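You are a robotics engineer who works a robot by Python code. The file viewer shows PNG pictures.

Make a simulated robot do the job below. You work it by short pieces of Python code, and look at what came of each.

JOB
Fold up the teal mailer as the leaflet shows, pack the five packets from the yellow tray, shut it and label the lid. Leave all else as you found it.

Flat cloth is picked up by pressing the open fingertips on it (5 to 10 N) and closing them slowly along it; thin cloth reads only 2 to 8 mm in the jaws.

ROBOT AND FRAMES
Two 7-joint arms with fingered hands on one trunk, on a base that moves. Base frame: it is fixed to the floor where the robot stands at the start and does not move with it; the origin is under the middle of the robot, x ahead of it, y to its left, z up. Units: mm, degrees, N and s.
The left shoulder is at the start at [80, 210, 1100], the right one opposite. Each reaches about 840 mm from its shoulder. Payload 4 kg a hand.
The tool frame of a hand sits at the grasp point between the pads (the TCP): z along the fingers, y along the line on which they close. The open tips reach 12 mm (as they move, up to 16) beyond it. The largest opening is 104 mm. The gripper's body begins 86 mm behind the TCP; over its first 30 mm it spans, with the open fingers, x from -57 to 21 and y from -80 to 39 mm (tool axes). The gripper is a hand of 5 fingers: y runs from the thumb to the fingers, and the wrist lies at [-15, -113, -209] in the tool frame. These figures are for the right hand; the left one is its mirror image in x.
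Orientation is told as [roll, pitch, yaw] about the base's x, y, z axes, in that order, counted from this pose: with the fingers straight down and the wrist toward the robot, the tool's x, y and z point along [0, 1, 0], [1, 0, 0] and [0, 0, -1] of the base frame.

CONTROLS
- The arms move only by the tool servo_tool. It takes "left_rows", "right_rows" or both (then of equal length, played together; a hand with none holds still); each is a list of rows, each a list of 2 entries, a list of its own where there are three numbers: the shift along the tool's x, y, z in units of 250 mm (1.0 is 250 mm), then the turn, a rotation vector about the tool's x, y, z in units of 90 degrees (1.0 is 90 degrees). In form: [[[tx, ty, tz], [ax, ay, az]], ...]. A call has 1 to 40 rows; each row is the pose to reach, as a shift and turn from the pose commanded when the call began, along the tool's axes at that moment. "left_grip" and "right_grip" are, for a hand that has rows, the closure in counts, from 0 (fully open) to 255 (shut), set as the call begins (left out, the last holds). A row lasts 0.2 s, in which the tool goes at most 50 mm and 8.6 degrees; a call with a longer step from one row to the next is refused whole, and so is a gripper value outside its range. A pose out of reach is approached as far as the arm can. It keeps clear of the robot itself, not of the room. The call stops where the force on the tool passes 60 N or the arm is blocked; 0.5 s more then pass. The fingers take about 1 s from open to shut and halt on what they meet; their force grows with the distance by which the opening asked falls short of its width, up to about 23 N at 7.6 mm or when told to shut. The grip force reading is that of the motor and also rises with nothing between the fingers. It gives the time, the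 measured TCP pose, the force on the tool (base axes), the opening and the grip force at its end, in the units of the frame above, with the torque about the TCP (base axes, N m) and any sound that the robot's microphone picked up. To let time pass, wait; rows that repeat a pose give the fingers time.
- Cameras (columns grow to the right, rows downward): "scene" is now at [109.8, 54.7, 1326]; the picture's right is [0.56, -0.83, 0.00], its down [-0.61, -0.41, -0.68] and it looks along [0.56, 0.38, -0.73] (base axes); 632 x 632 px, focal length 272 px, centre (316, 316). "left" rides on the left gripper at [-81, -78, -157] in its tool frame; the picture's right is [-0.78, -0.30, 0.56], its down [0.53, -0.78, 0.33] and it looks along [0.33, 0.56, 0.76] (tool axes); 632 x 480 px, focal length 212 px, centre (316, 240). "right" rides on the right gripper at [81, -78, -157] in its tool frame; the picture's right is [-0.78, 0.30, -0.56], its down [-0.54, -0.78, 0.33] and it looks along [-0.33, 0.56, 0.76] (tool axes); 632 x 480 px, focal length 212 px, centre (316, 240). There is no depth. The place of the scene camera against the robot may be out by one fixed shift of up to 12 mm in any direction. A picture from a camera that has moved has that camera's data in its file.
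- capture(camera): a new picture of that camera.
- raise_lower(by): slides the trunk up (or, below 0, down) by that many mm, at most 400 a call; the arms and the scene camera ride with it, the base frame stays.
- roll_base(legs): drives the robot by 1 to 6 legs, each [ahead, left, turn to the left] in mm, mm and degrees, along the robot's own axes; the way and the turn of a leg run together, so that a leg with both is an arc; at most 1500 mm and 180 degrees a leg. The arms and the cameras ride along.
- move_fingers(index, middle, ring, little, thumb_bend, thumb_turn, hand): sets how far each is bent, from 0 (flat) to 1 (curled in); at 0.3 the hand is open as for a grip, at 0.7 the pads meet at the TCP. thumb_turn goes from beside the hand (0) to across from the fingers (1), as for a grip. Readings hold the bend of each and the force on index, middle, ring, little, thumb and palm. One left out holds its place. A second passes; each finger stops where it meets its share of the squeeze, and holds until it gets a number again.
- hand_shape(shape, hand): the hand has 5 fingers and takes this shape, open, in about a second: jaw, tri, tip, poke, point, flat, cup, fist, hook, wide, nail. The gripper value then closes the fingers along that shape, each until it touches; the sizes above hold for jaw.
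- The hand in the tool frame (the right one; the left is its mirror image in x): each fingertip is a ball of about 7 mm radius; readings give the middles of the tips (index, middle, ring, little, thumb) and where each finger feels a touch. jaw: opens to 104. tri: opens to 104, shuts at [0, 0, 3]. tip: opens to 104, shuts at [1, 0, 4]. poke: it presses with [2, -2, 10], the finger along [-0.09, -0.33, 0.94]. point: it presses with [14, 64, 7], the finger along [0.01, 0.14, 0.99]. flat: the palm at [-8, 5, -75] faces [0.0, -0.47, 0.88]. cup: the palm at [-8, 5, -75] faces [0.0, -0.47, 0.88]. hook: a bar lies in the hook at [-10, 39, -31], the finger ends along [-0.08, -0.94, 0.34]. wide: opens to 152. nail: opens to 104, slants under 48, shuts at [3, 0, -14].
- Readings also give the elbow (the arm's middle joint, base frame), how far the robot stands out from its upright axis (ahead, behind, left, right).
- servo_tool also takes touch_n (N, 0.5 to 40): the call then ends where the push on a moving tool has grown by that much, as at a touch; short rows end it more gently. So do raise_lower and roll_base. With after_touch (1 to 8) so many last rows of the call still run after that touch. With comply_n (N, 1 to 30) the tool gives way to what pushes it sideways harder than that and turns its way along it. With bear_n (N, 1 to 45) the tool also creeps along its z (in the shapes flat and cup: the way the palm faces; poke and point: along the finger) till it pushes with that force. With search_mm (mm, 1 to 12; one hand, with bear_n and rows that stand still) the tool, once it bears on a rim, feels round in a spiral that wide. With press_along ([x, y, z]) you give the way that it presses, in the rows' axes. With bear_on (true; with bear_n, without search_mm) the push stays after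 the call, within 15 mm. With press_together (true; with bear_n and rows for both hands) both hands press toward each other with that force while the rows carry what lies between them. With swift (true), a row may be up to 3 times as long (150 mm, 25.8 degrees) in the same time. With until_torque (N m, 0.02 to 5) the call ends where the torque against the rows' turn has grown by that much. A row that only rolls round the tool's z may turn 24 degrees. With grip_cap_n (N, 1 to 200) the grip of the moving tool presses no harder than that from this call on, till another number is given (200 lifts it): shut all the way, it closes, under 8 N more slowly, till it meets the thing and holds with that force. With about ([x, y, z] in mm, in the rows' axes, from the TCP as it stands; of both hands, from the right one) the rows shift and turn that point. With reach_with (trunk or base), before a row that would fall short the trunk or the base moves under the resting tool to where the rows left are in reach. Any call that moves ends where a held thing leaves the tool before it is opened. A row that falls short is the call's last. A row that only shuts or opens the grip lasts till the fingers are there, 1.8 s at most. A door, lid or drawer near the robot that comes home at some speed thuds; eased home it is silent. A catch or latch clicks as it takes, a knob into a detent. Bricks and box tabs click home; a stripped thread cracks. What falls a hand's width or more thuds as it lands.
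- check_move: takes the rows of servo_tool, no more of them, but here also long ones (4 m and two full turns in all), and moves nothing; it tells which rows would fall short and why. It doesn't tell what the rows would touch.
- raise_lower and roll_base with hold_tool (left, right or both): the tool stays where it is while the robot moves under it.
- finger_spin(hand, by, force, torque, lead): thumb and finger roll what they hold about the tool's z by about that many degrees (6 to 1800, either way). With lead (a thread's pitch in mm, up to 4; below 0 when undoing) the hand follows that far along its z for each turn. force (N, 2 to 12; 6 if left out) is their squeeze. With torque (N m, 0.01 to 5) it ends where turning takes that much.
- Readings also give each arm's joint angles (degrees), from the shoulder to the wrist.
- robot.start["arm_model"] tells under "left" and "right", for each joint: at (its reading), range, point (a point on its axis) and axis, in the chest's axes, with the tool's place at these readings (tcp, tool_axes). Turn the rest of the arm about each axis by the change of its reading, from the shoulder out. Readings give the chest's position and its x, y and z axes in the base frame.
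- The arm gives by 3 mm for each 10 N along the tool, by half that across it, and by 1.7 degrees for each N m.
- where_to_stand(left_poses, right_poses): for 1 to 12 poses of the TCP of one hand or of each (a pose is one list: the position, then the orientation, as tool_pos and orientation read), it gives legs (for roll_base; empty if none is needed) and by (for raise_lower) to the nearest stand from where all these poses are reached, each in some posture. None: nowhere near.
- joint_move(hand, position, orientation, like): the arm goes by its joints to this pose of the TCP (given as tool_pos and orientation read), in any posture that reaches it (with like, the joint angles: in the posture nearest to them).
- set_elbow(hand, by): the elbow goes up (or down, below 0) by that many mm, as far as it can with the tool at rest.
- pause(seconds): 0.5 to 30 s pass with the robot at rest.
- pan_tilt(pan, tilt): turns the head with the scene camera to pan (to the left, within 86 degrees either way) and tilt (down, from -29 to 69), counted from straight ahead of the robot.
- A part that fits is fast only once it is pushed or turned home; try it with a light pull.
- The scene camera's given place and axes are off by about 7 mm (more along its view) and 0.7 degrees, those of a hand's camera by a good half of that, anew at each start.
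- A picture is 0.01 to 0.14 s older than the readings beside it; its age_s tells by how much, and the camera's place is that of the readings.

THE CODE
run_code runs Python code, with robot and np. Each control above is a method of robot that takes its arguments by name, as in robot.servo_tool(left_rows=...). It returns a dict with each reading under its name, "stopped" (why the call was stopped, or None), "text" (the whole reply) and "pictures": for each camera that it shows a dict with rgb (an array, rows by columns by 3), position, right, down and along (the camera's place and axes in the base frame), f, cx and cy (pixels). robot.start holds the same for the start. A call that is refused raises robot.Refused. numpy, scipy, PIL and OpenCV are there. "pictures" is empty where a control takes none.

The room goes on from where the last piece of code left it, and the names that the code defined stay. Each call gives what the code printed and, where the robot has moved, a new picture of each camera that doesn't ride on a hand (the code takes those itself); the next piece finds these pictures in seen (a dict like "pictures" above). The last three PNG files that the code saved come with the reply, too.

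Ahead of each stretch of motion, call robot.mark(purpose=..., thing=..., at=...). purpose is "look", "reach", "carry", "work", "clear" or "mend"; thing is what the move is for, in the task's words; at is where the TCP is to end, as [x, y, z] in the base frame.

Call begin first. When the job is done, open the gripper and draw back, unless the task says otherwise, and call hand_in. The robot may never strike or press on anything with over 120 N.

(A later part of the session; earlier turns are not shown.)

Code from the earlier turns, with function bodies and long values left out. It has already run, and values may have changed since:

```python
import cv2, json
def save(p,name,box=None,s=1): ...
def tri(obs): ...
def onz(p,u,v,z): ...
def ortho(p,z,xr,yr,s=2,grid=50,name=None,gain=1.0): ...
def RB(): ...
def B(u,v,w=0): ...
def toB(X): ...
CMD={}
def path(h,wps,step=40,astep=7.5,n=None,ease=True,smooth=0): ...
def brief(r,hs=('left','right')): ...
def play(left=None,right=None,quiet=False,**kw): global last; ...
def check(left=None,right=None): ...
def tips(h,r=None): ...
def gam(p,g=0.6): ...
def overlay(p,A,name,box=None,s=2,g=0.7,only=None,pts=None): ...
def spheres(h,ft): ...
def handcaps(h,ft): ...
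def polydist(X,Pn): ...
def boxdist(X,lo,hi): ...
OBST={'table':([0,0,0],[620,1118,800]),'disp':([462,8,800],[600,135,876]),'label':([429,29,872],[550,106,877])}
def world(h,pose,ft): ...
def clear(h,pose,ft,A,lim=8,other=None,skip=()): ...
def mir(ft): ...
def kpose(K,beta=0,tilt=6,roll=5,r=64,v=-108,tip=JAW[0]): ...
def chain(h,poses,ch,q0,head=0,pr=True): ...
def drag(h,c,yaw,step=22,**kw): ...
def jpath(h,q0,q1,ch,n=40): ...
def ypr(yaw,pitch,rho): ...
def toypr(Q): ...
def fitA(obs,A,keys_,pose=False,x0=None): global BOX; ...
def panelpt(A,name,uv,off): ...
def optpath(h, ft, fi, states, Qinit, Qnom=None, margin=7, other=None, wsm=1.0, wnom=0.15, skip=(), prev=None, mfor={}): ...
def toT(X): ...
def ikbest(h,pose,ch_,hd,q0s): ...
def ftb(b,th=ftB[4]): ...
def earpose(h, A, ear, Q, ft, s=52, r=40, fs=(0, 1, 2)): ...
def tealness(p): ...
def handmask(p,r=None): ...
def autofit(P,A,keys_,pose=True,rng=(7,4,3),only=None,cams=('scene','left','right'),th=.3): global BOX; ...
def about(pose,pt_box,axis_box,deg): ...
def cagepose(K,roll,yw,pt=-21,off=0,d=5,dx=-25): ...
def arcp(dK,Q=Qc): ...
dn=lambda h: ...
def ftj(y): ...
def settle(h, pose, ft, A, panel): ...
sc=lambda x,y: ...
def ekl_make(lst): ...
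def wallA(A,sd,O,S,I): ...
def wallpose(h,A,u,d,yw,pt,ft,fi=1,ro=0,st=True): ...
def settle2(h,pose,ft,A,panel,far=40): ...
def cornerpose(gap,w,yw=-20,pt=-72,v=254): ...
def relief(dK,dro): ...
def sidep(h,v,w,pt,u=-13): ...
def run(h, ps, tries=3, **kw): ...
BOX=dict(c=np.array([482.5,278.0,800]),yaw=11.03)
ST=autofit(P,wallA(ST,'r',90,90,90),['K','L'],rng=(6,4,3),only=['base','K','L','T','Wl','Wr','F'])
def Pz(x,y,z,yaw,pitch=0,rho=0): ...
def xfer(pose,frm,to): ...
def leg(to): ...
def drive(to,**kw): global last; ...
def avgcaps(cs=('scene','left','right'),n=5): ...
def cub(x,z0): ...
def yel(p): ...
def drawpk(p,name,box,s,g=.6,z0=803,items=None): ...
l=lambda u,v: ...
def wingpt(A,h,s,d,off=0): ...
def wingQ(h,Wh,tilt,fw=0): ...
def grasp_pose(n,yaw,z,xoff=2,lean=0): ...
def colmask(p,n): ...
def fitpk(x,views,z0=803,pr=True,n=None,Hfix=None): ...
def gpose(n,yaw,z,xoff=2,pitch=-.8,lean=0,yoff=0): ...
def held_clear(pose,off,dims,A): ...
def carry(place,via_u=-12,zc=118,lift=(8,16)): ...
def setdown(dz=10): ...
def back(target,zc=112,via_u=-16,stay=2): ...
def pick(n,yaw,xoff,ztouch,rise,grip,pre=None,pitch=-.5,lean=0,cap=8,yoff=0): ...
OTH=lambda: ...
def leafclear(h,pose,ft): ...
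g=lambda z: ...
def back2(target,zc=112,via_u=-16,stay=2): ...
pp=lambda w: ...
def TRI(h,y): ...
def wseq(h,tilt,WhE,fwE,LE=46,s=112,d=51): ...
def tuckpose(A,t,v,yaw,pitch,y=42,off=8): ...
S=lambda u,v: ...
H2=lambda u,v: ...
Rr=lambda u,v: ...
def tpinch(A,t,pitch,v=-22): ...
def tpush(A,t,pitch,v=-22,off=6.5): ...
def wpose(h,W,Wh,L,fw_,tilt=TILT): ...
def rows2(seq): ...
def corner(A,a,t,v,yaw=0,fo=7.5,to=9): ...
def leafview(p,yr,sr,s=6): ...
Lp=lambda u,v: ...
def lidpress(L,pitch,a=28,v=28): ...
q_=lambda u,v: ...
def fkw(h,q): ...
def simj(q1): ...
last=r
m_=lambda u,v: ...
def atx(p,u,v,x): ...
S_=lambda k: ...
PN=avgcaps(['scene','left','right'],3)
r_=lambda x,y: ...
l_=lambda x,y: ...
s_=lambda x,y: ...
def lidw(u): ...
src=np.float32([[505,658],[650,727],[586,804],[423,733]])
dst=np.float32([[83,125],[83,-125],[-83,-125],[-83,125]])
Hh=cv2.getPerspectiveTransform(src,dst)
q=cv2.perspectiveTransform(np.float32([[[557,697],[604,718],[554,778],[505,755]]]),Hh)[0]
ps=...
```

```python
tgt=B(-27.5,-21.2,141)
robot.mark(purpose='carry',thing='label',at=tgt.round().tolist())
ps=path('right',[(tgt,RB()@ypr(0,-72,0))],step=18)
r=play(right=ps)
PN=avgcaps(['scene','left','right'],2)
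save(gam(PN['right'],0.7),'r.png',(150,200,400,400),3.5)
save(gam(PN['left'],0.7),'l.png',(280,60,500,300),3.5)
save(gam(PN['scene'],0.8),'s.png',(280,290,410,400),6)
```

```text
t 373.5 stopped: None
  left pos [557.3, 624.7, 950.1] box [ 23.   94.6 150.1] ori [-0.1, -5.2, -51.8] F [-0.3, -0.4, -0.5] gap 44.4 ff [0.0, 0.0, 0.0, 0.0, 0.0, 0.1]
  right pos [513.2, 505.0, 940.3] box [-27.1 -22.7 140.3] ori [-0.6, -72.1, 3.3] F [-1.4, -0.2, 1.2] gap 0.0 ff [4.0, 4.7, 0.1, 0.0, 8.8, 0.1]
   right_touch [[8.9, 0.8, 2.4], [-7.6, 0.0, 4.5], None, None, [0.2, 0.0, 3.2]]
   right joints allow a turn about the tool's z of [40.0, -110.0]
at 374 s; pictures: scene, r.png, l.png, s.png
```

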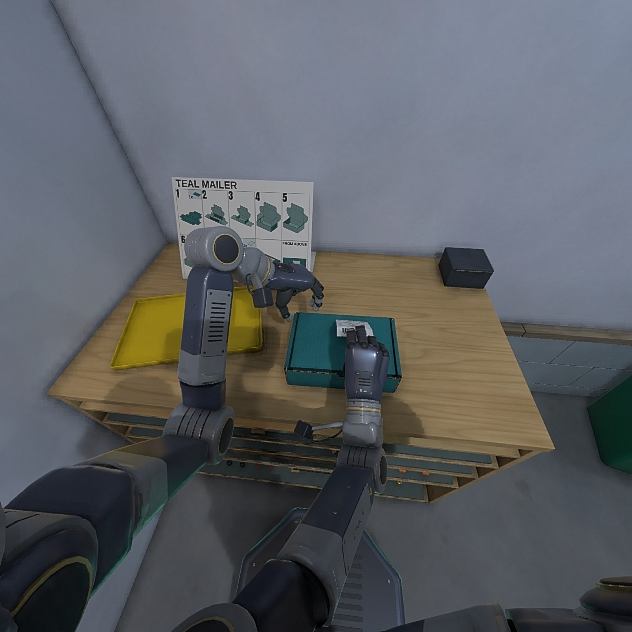

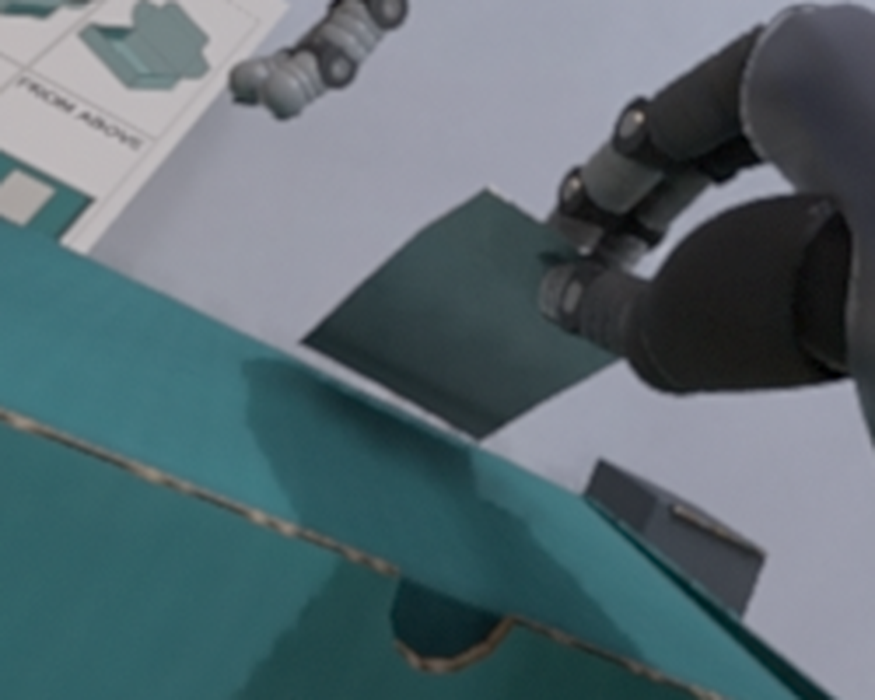

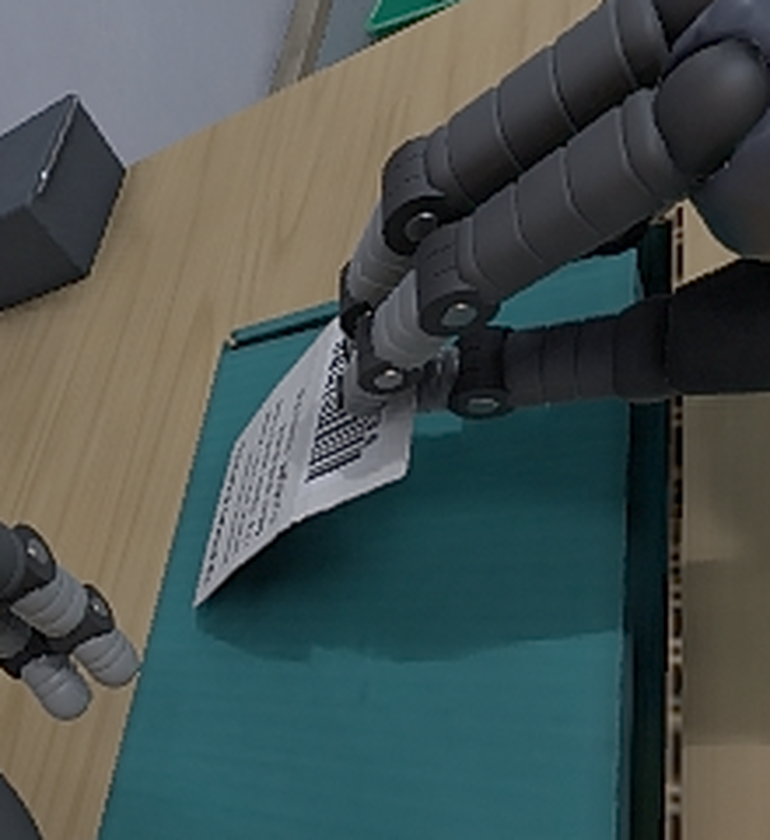

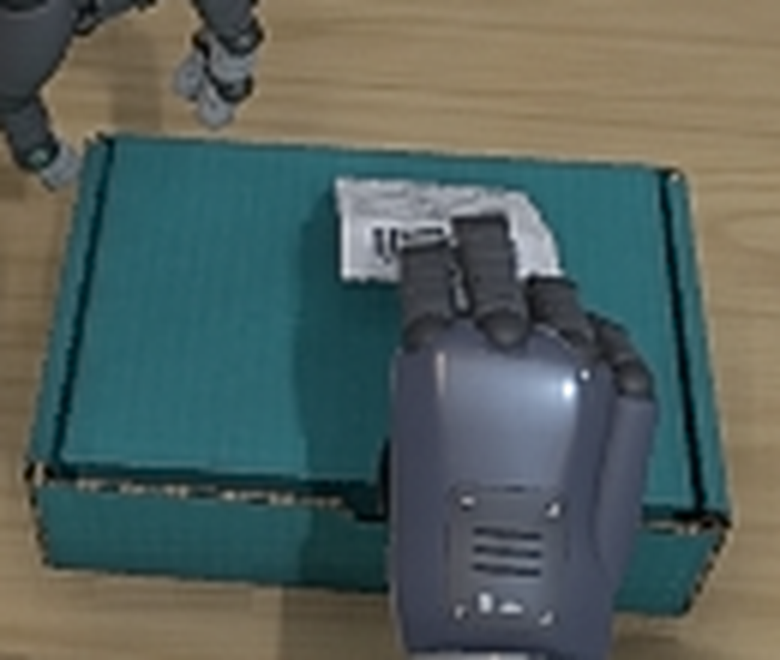

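```python
r_=lambda x,y:(PN['right'],150+x/3.5,200+y/3.5)
l_=lambda x,y:(PN['left'],280+x/3.5,60+y/3.5)
s_=lambda x,y:(PN['scene'],280+x/6,290+y/6)
for nm,obs in [('near-left',[r_(486,188),l_(408,476),s_(342,279)]),('far-left',[r_(298,343),l_(193,609),s_(335,178)]),('bend',[r_(412,236),l_(297,520)]),('far-right',[r_(479,440),l_(234,443),s_(522,192)]),
   ('box back right',[l_(226,343),s_(684,175)]),('box front right',[l_(683,205),s_(730,520)])]:
    X,res=tri(obs);print(nm,toB(X).round(1),res)
overlay(PN['left'],ST,'l.png',(280,60,520,400),3,only=['L','F','K'])
overlay(PN['scene'],ST,'s.png',(275,295,415,400),6,only=['L','F','K'])
```

```text
near-left [-37.4  14.9 144. ] [0.7 0.2 0.7]
far-left [58.4 18.4 84.5] [0.2 0.4 0.4]
bend [ -2.2  15.7 129.2] [1.6 1.6]
far-right [ 59.1 -56.8  82. ] [0.9 0.4 1. ]
box back right [  84.9 -127.1   69.1] [1.3 1.3]
box front right [ -84.8 -123.    77.5] [2.6 2.6]
at 374 s; pictures: l.png, s.png
```

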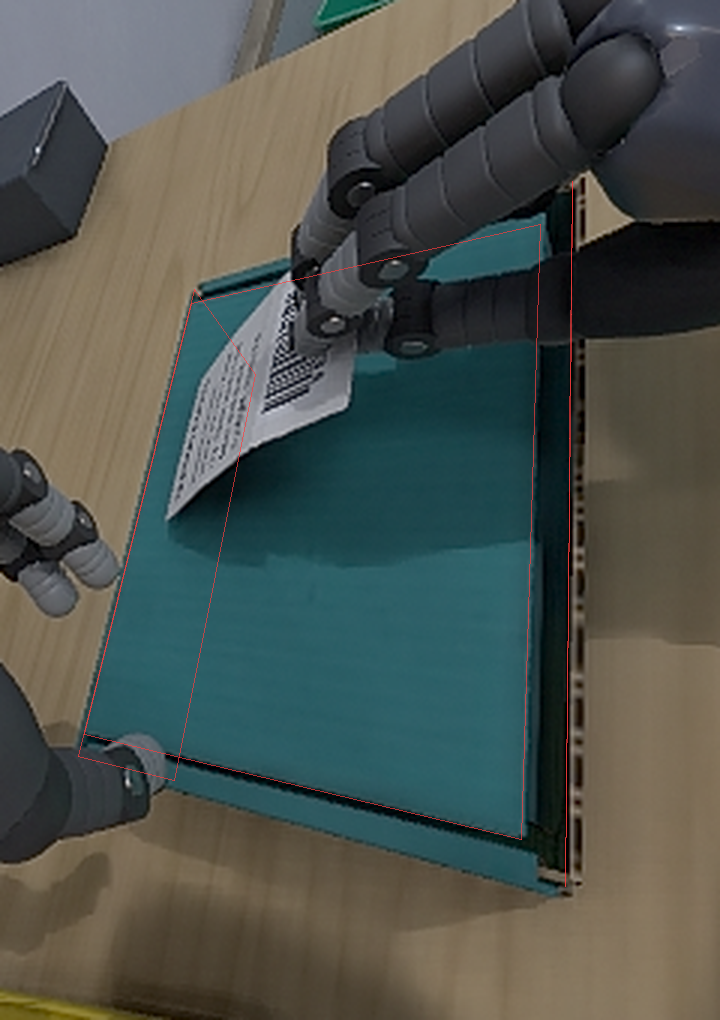

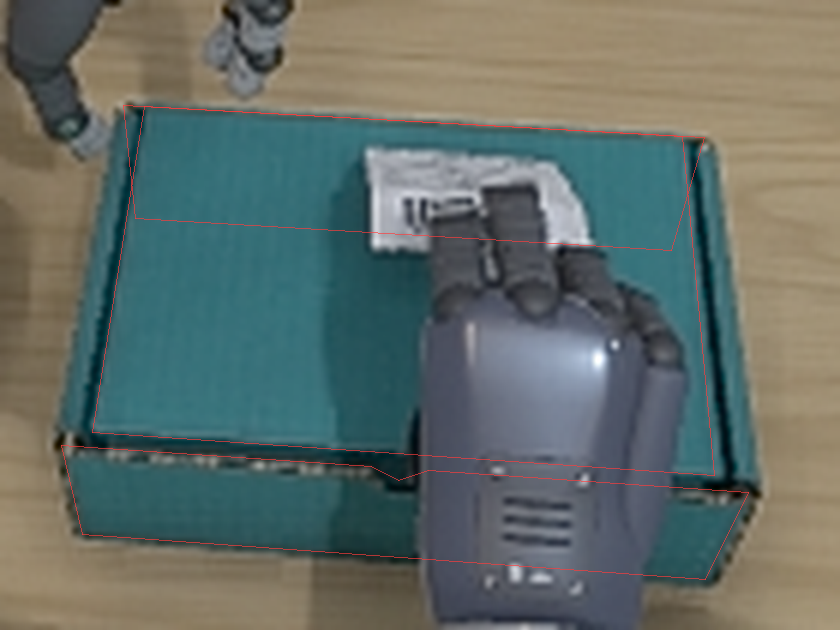

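```python
wps=[]
for k,a in enumerate(np.linspace(33.7,11.3,7)):
    f=k/6;Rr=103-1.2*f
    wps.append((B(57-Rr*np.cos(np.radians(a)),-20.6+1.2*f,78.2+Rr*np.sin(np.radians(a))),RB()@ypr(0,-72+8*f,0)))
pr=path('right',wps,n=9)
QL=RB()@ypr(-80,0,0)
pl=path('left',[(B(34,25,138),RB()@ypr(-70,-2,0)),(B(37,-15,116),QL),(B(37,-19.5,103),QL)],n=9,smooth=1)
for a,b in zip(pl,pr):
    print(toB(a[0]).round(),toB(b[0]).round(1),clear('right',b,TRI('right',5),ST,lim=6)[:2],clear('left',a,TRI('left',27),ST,lim=6,other=('right',b,TRI('right',5))))
c=check(left=pl,right=pr)
```

```text
[ 26.  84. 148.] [-28.1 -20.9 138.1] [] []
[ 28.  70. 146.] [-30.2 -20.5 132.7] [] []
[ 30.  54. 143.] [-33.  -20.3 127.7] [] []
[ 32.  39. 140.] [-35.5 -20.2 122.5] [] []
[ 34.  23. 136.] [-37.6 -20.  117.3] [] []
[ 35.   9. 129.] [-39.5 -19.8 111.9] [] []
[ 36.  -4. 121.] [-41.  -19.7 106.4] [] []
[ 37. -14. 112.] [-42.3 -19.5 100.9] [] []
[ 37. -19. 103.] [-42.8 -19.4  98.1] [] []
every row is in reach
left fingertips at the last pose, as now bent (base frame): [[576.0, 481.0, 898.0], [593.0, 485.0, 898.0], [600.0, 525.0, 958.0], [612.0, 529.0, 964.0], [571.0, 542.0, 899.0]]
right fingertips at the last pose, as now bent (base frame): [[502.0, 515.0, 901.0], [503.0, 499.0, 900.0], [437.0, 479.0, 922.0], [432.0, 467.0, 923.0], [497.0, 507.0, 891.0]]
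at 374 s; pictures: scene
```

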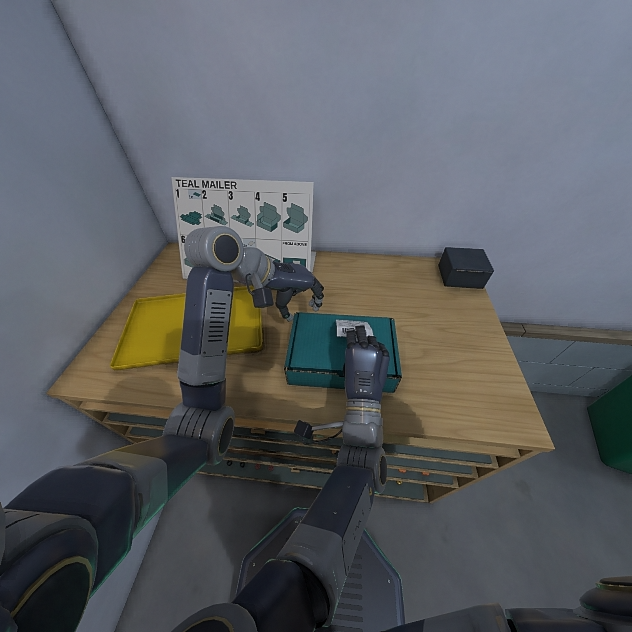

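```python
robot.mark(purpose='carry',thing='label',at=pr[-1][0].round().tolist())
r=play(left=pl,right=pr,left_grip=180)
PN=avgcaps(['scene','left','right'],2)
save(gam(PN['right'],0.7),'r.png',(150,170,400,370),3.5)
save(gam(PN['left'],0.7),'l.png',(220,120,480,380),3.3)
save(gam(PN['scene'],0.8),'s.png',(280,290,410,400),6)
print(toB(tips('right')).round(1)); print(toB(tips('left')).round(1))
```

```text
t 375.8 stopped: None
  left pos [577.5, 511.9, 900.9] box [ 37.5 -19.1 100.9] ori [0.0, 0.1, -76.8] F [-0.6, 0.3, -0.1] gap 32.7 ff [0.0, 0.0, 0.0, 0.0, 0.0, 0.0]
  right pos [495.2, 506.1, 897.7] box [-45.  -20.7  97.7] ori [-0.5, -64.0, 3.2] F [0.1, 0.7, 0.0] gap 0.0 ff [4.0, 4.7, 0.0, 0.0, 8.6, 0.0]
   right_touch [[8.9, 0.4, 3.4], [-9.1, -1.1, 3.2], None, None, [-0.4, 0.5, 3.9]]
   left joints allow a turn about the tool's z of [60.0, -180.0]
   right joints allow a turn about the tool's z of [40.0, -30.0]
[[ -40.   -11.2  101.8]
 [ -39.4  -30.3  100.2]
 [-106.1  -45.1  123.4]
 [-111.2  -57.2  124.1]
 [ -44.8  -20.8   91.9]]
[[ 31.9 -43.4  96.7]
 [ 50.7 -40.2  97.1]
 [ 60.8  -8.1 156.3]
 [ 71.4  -4.6 163.5]
 [ 33.4   3.6  97.8]]
at 376 s; pictures: scene, r.png, l.png, s.png
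```

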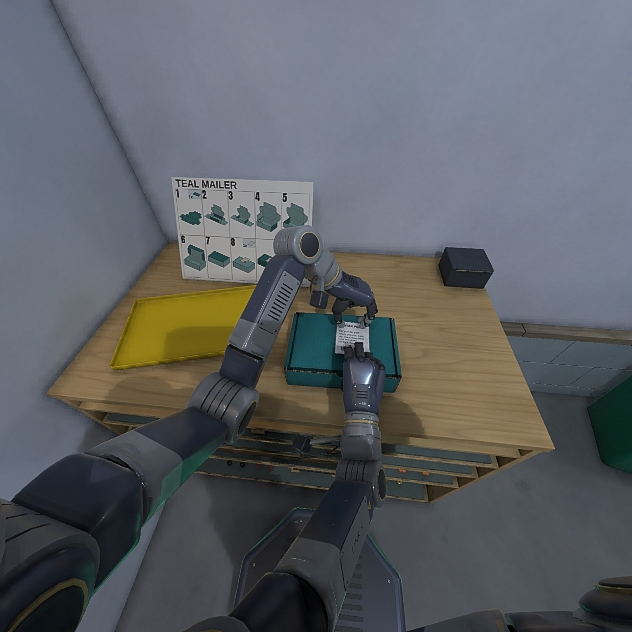

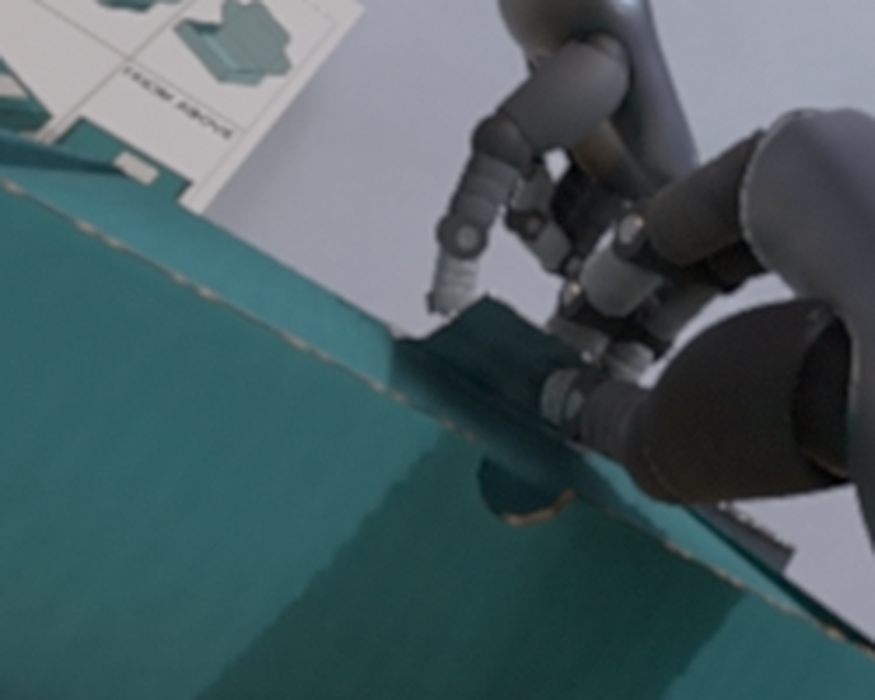

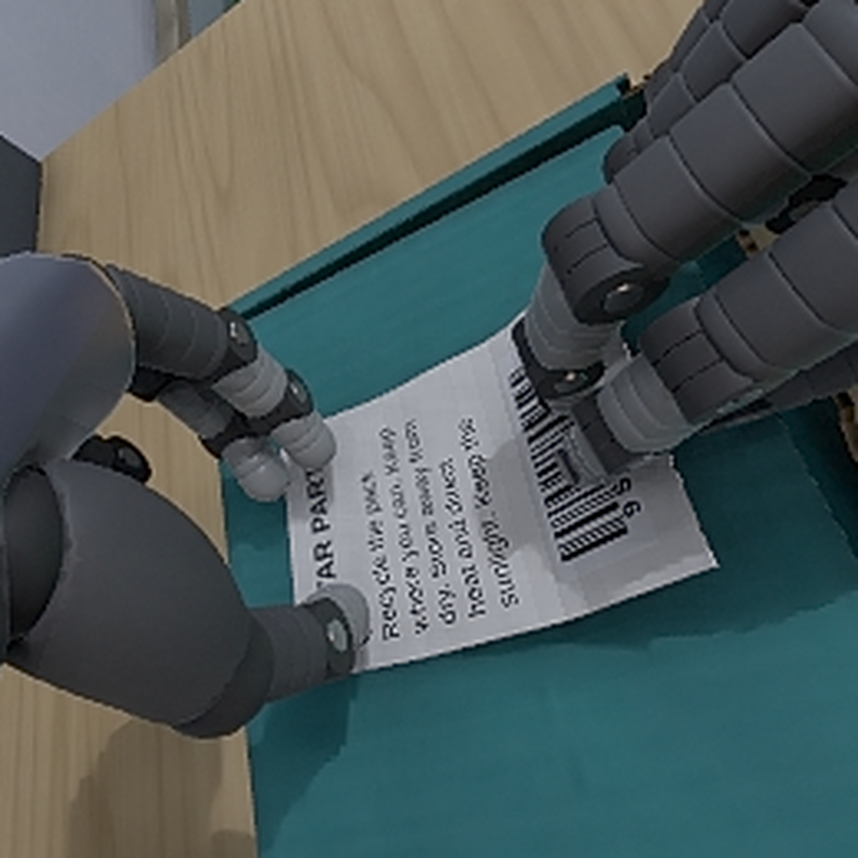

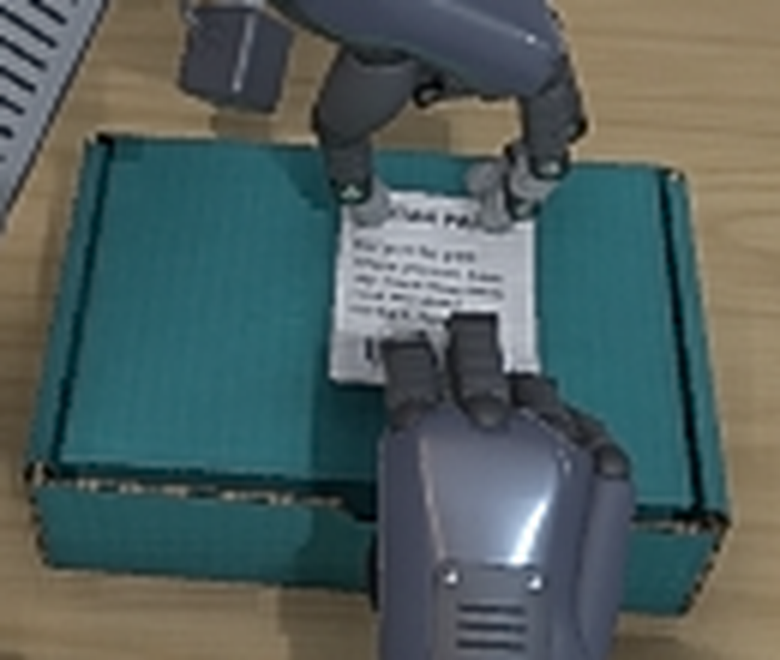

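```python
r_=lambda x,y:(PN['right'],150+x/3.5,170+y/3.5)
l_=lambda x,y:(PN['left'],220+x/3.3,120+y/3.3)
s_=lambda x,y:(PN['scene'],280+x/6,290+y/6)
X,res=tri([r_(487,294),l_(718,568),s_(331,381)]);print('near-left',toB(X).round(1),res)
X,res=tri([r_(487,294),l_(718,568)]);print('near-left',toB(X).round(1),res)
for nm,o,z in [('left edge',l_(360,673),877),('left edge',l_(455,653),877.5),('left edge',l_(580,617),882),('far edge',l_(297,600),877.7),('far edge',l_(288,505),877.7),('right edge',l_(330,417),877),('right edge',l_(390,391),877),('far edge s',s_(390,191),877.7),('far edge s',s_(465,198),877.7),('right s',s_(535,225),877),('left s',s_(339,225),877)]:
    print(nm,toB(onz(*o,z)).round(1))
ortho(PN['left'],877,(440,640),(420,620),s=4,grid=20,name='l.png',gain=1.5)
ortho(PN['scene'],877,(440,640),(390,670),s=3,grid=20,name='s.png',gain=1.2)
print([B(*p).round(1) for p in[(57,18,0),(57,-57,0),(-57,18,0),(-57,-57,0)]])
```

```text
near-left [-51.6  16.8 103.3] [0.6 1.3 1.3]
near-left [-51.   17.3 103.8] [0.7 0.7]
left edge [42.  15.6 77. ]
left edge [13.8 16.9 77.5]
left edge [-19.6  16.9  82. ]
far edge [58.2 -8.2 77.7]
far edge [ 56.4 -37.5  77.7]
right edge [ 36.  -60.5  77. ]
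right edge [ 14. -60.  77.]
far edge s [58.2 -4.6 77.7]
far edge s [ 56.7 -35.   77.7]
right s [ 45.2 -62.8  77. ]
left s [39.4 15.5 77. ]
[array([595.1, 549.9, 800. ]), array([598.9, 475. , 800. ]), array([481.3, 544.1, 800. ]), array([485.1, 469.2, 800. ])]
at 376 s; pictures: l.png, s.png
```

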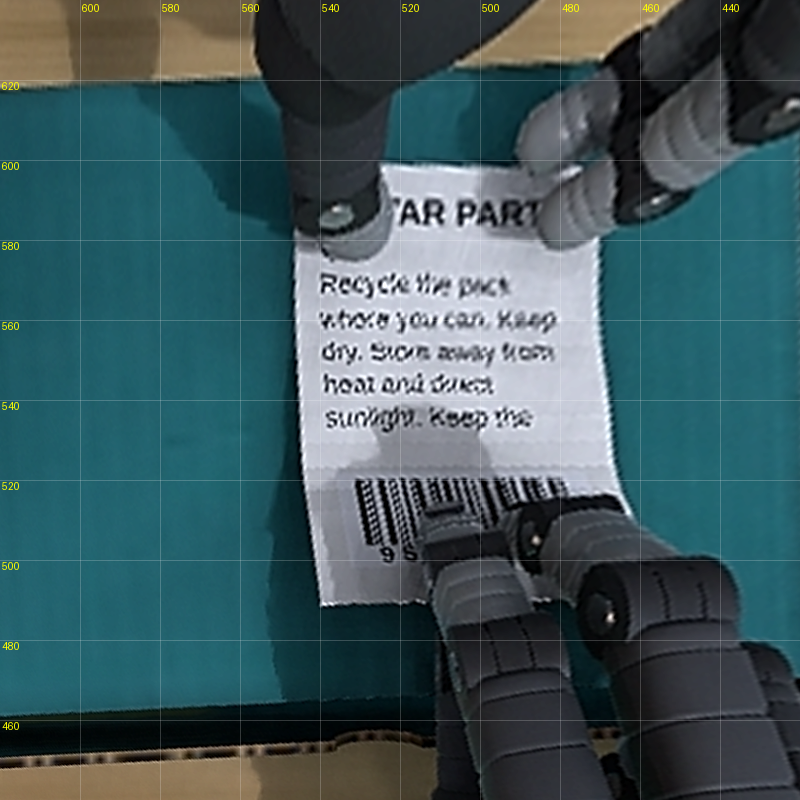

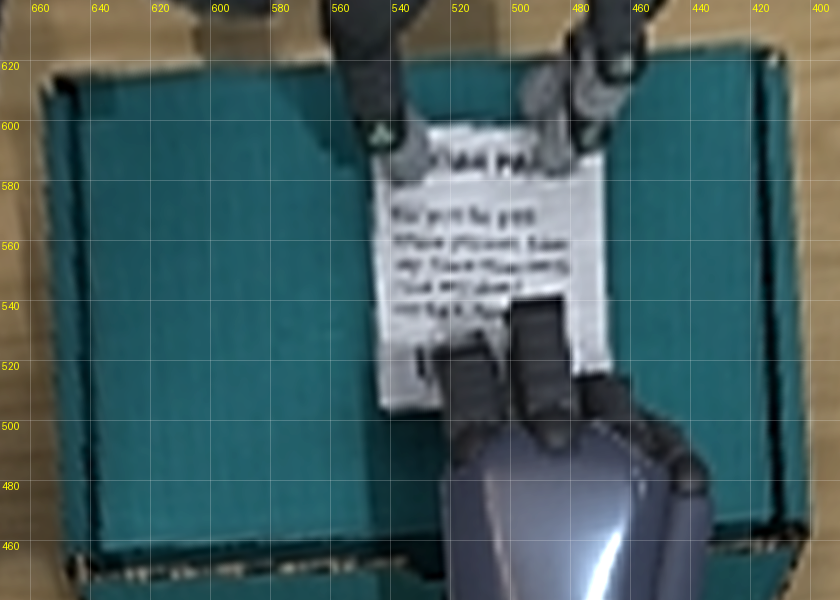

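```python
p0,Q0=CMD['left']
robot.mark(purpose='work',thing='label',at=B(37,-20,88).round().tolist())
r=play(left=[(p0-[0,0,d],Q0) for d in (5,10,14,18,21)],touch_n=2)
p0,Q0=CMD['left']
r=play(left=[(p0,Q0)]*4,bear_n=8,bear_on=True)
print(toB(tips('left')).round(1))
PN=avgcaps(['left','right'],2)
save(gam(PN['right'],0.7),'r.png',(150,170,400,370),3.5)
save(gam(PN['left'],0.7),'l.png',(220,120,480,380),3.3)
```

```text
t 377.2 stopped: stopped in row 4 (left hand): the force on the tool changed by as much as was asked; the commanded pose now lies on the row's line, as far along as the tool got
  left pos [577.7, 514.6, 889.4] box [ 37.8 -16.4  89.4] ori [0.0, 0.1, -76.6] F [0.0, 0.9, -0.2] gap 28.8 ff [0.1, 0.1, 0.0, 0.1, 0.0, 0.0]
  right pos [495.4, 506.1, 897.8] box [-44.8 -20.7  97.8] ori [-0.5, -64.0, 3.3] F [0.3, 1.4, 0.7] gap 0.0 ff [3.8, 4.8, 0.0, 0.0, 8.4, 0.0]
   right_touch [[8.7, 0.8, 3.0], [-9.0, 0.5, 4.3], None, None, [-0.8, -0.1, 2.6]]
   left joints allow a turn about the tool's z of [60.0, -180.0]
   stopped in row 4 (left hand) the force on the tool changed by as much as was asked; the commanded pose now lies on the row's line, as far along as the tool got
t 378.5 stopped: None
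  left pos [576.7, 512.5, 888.0] box [ 36.7 -18.4  88. ] ori [0.3, -0.2, -76.6] F [-0.6, -2.5, 10.1] gap 30.4 ff [0.5, 2.6, 0.0, 0.0, 6.8, 0.1]
  right pos [495.1, 506.6, 897.9] box [-45.1 -20.2  97.9] ori [-0.6, -64.0, 3.3] F [0.5, 1.8, -0.3] gap 0.0 ff [3.4, 5.0, 0.0, 0.0, 8.2, 0.0]
   left_mean force [-0.35, -1.36, 7.21]
   left_still pressing with 8
   left_touch [[-5.4, 22.9, 11.2], [12.8, 19.4, 10.7], None, None, [-3.2, -24.6, 12.7]]
   right_mean force [1.02, 1.4, -0.23]
   right_touch [[7.7, 1.5, 2.6], [-9.0, -0.5, 4.0], None, None, [-1.1, 0.7, 3.1]]
   left joints allow a turn about the tool's z of [60.0, -180.0]
[[ 32.3 -41.9  83.9]
 [ 49.6 -37.5  85. ]
 [ 59.3  -6.3 142.8]
 [ 70.7  -3.  149.3]
 [ 31.6   2.3  85.3]]
at 378 s; pictures: scene, r.png, l.png
```

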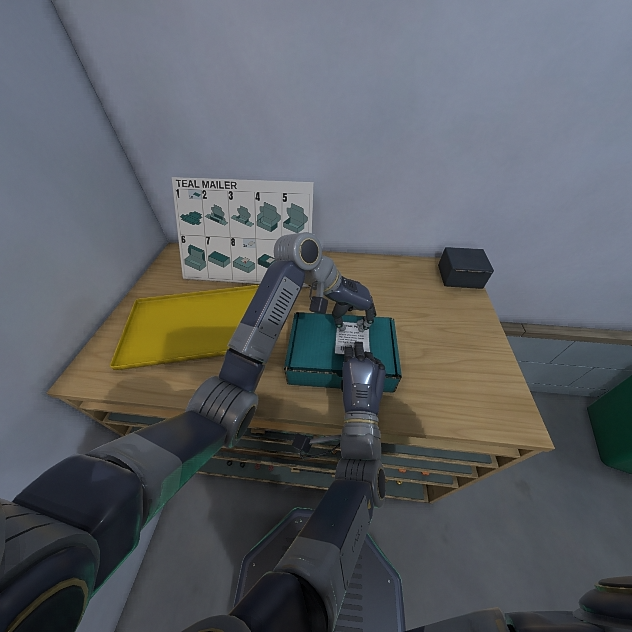

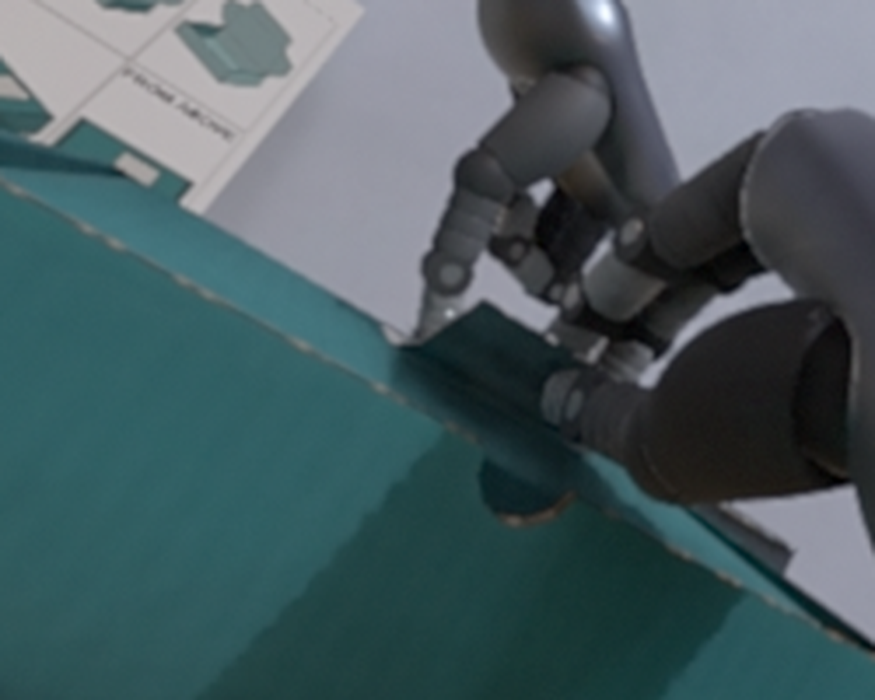

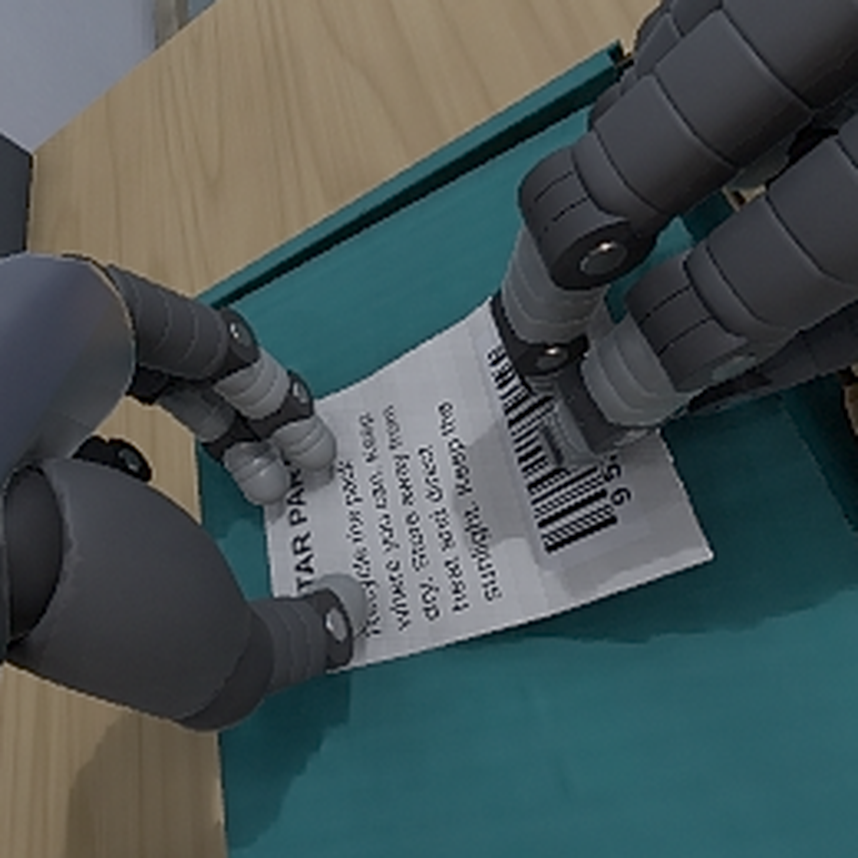

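```python
pr=path('right',[(B(-58,-20,99),RB()@ypr(0,-63,0)),(B(-74,-20,104),RB()@ypr(0,-59,0))],n=4)
print([clear('right',b,TRI('right',5),ST,lim=6)[:2] for b in pr])
c=check(right=pr)
if 'every row is in reach' in c['text']:
    robot.mark(purpose='clear',thing='label',at=pr[-1][0].round().tolist())
    last=robot.move_fingers(index=.6,middle=.6,hand='right');brief(last)
    r=run('right',pr)
    PN=avgcaps(['scene','left','right'],2)
    save(gam(PN['right'],0.7),'r.png',(150,170,400,370),3.5)
    save(gam(PN['left'],0.7),'l.png',(220,120,520,380),3)
    save(gam(PN['scene'],0.8),'s.png',(280,290,410,400),6)
    print(toB(tips('right')).round(1))
```

```text
[[], [(5, 't.1', 'F')], [], []]
every row is in reach
right fingertips at the last pose, as now bent (base frame): [[471.0, 513.0, 906.0], [472.0, 495.0, 905.0], [408.0, 477.0, 933.0], [403.0, 465.0, 934.0], [465.0, 504.0, 897.0]]
t 379.8 stopped: None
  left pos [576.7, 513.0, 889.4] box [ 36.7 -17.9  89.4] ori [0.3, -0.1, -76.6] F [-0.2, 0.7, 8.7] gap 31.5 ff [0.0, 2.3, 0.1, 0.1, 6.8, 0.0]
  right pos [494.8, 506.3, 898.2] box [-45.4 -20.5  98.2] ori [-0.5, -64.0, 3.3] F [0.4, 0.5, -0.6] gap 8.4 ff [0.0, 0.0, 0.0, 0.0, 1.0, 0.0]
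   left_mean force [-0.91, -0.91, 8.63]
   left_still pressing with 8
   left_touch [None, [13.5, 21.1, 11.6], None, None, [-2.9, -29.1, 12.4]]
   right_mean force [0.18, 0.65, 0.06]
   right_touch [None, None, None, None, [-1.3, 2.0, 4.0]]
t 381.2 stopped: None
  left pos [576.6, 513.3, 888.9] box [ 36.6 -17.6  88.9] ori [0.3, -0.3, -76.7] F [-1.0, -0.9, 7.7] gap 31.4 ff [0.0, 6.9, 0.0, 0.0, 0.6, 0.0]
  right pos [463.0, 503.2, 903.1] box [-77.3 -22.  103.1] ori [-0.7, -59.2, 3.3] F [0.1, -0.3, 0.2] gap 10.3 ff [0.0, 0.0, 0.1, 0.0, 0.7, 0.0]
   left_still pressing with 8
   left_touch [None, [12.9, 20.3, 11.3], None, None, [-2.6, -25.6, 12.0]]
   right_touch [None, None, None, None, [-0.7, 1.9, 0.5]]
   right joints allow a turn about the tool's z of [30.0, 0.0]
[[ -65.4  -14.2  118.3]
 [ -64.1  -30.   116. ]
 [-136.1  -46.3  133.9]
 [-141.4  -57.1  134.3]
 [ -76.5  -22.7   97.9]]
at 381 s; pictures: scene, r.png, l.png, s.png
```

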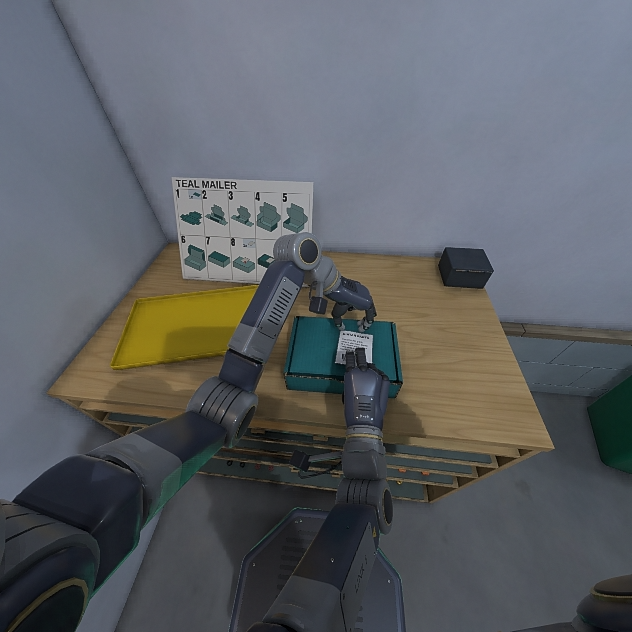

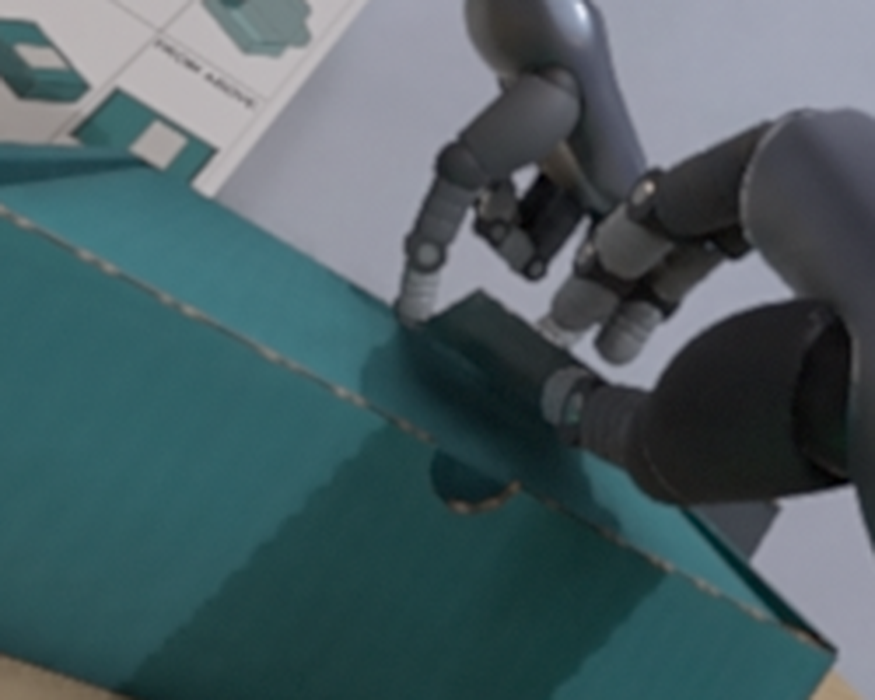

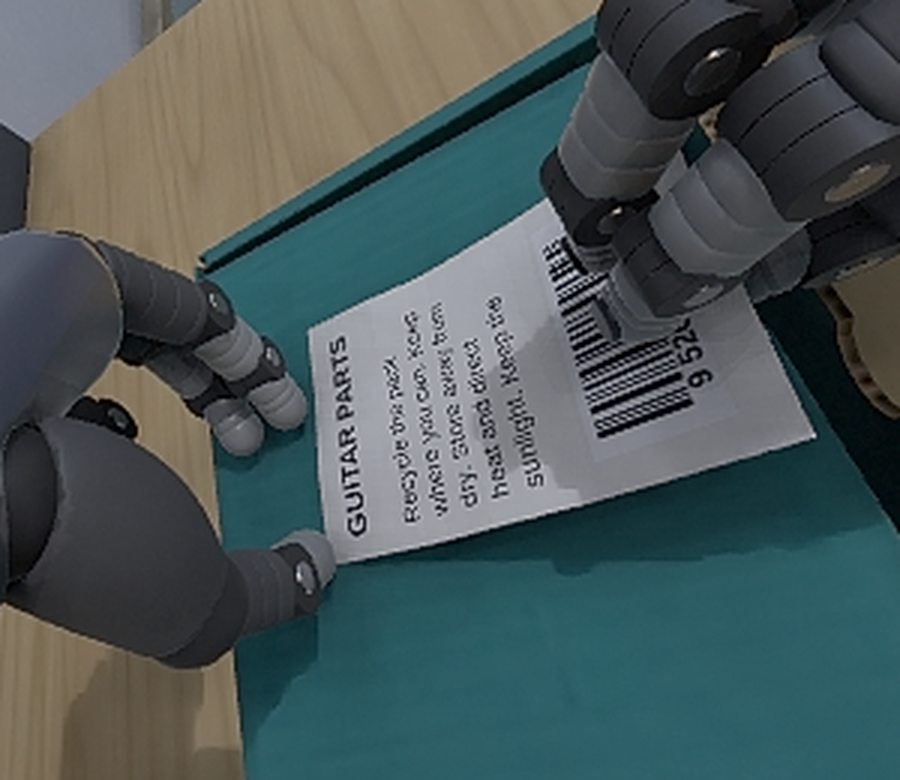

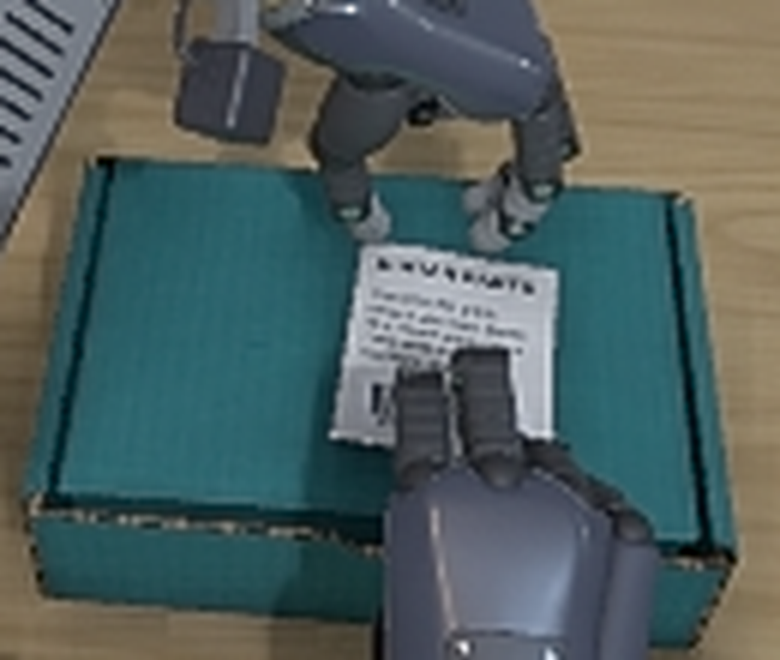

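```python
PN=avgcaps(['scene','left','right'],4)
old=dict(BOX)
res=autofit(PN,ST,[],pose=True,rng=16) if False else None
overlay(PN['left'],ST,'l.png',(220,100,560,480),2.6,only=['L','F','K'])
overlay(PN['scene'],ST,'s.png',(275,295,415,410),6,only=['L','F','K'])
save(gam(PN['right'],0.5),'r.png',(240,230,350,320),8)
```

```text
at 381 s; pictures: l.png, s.png, r.png
```

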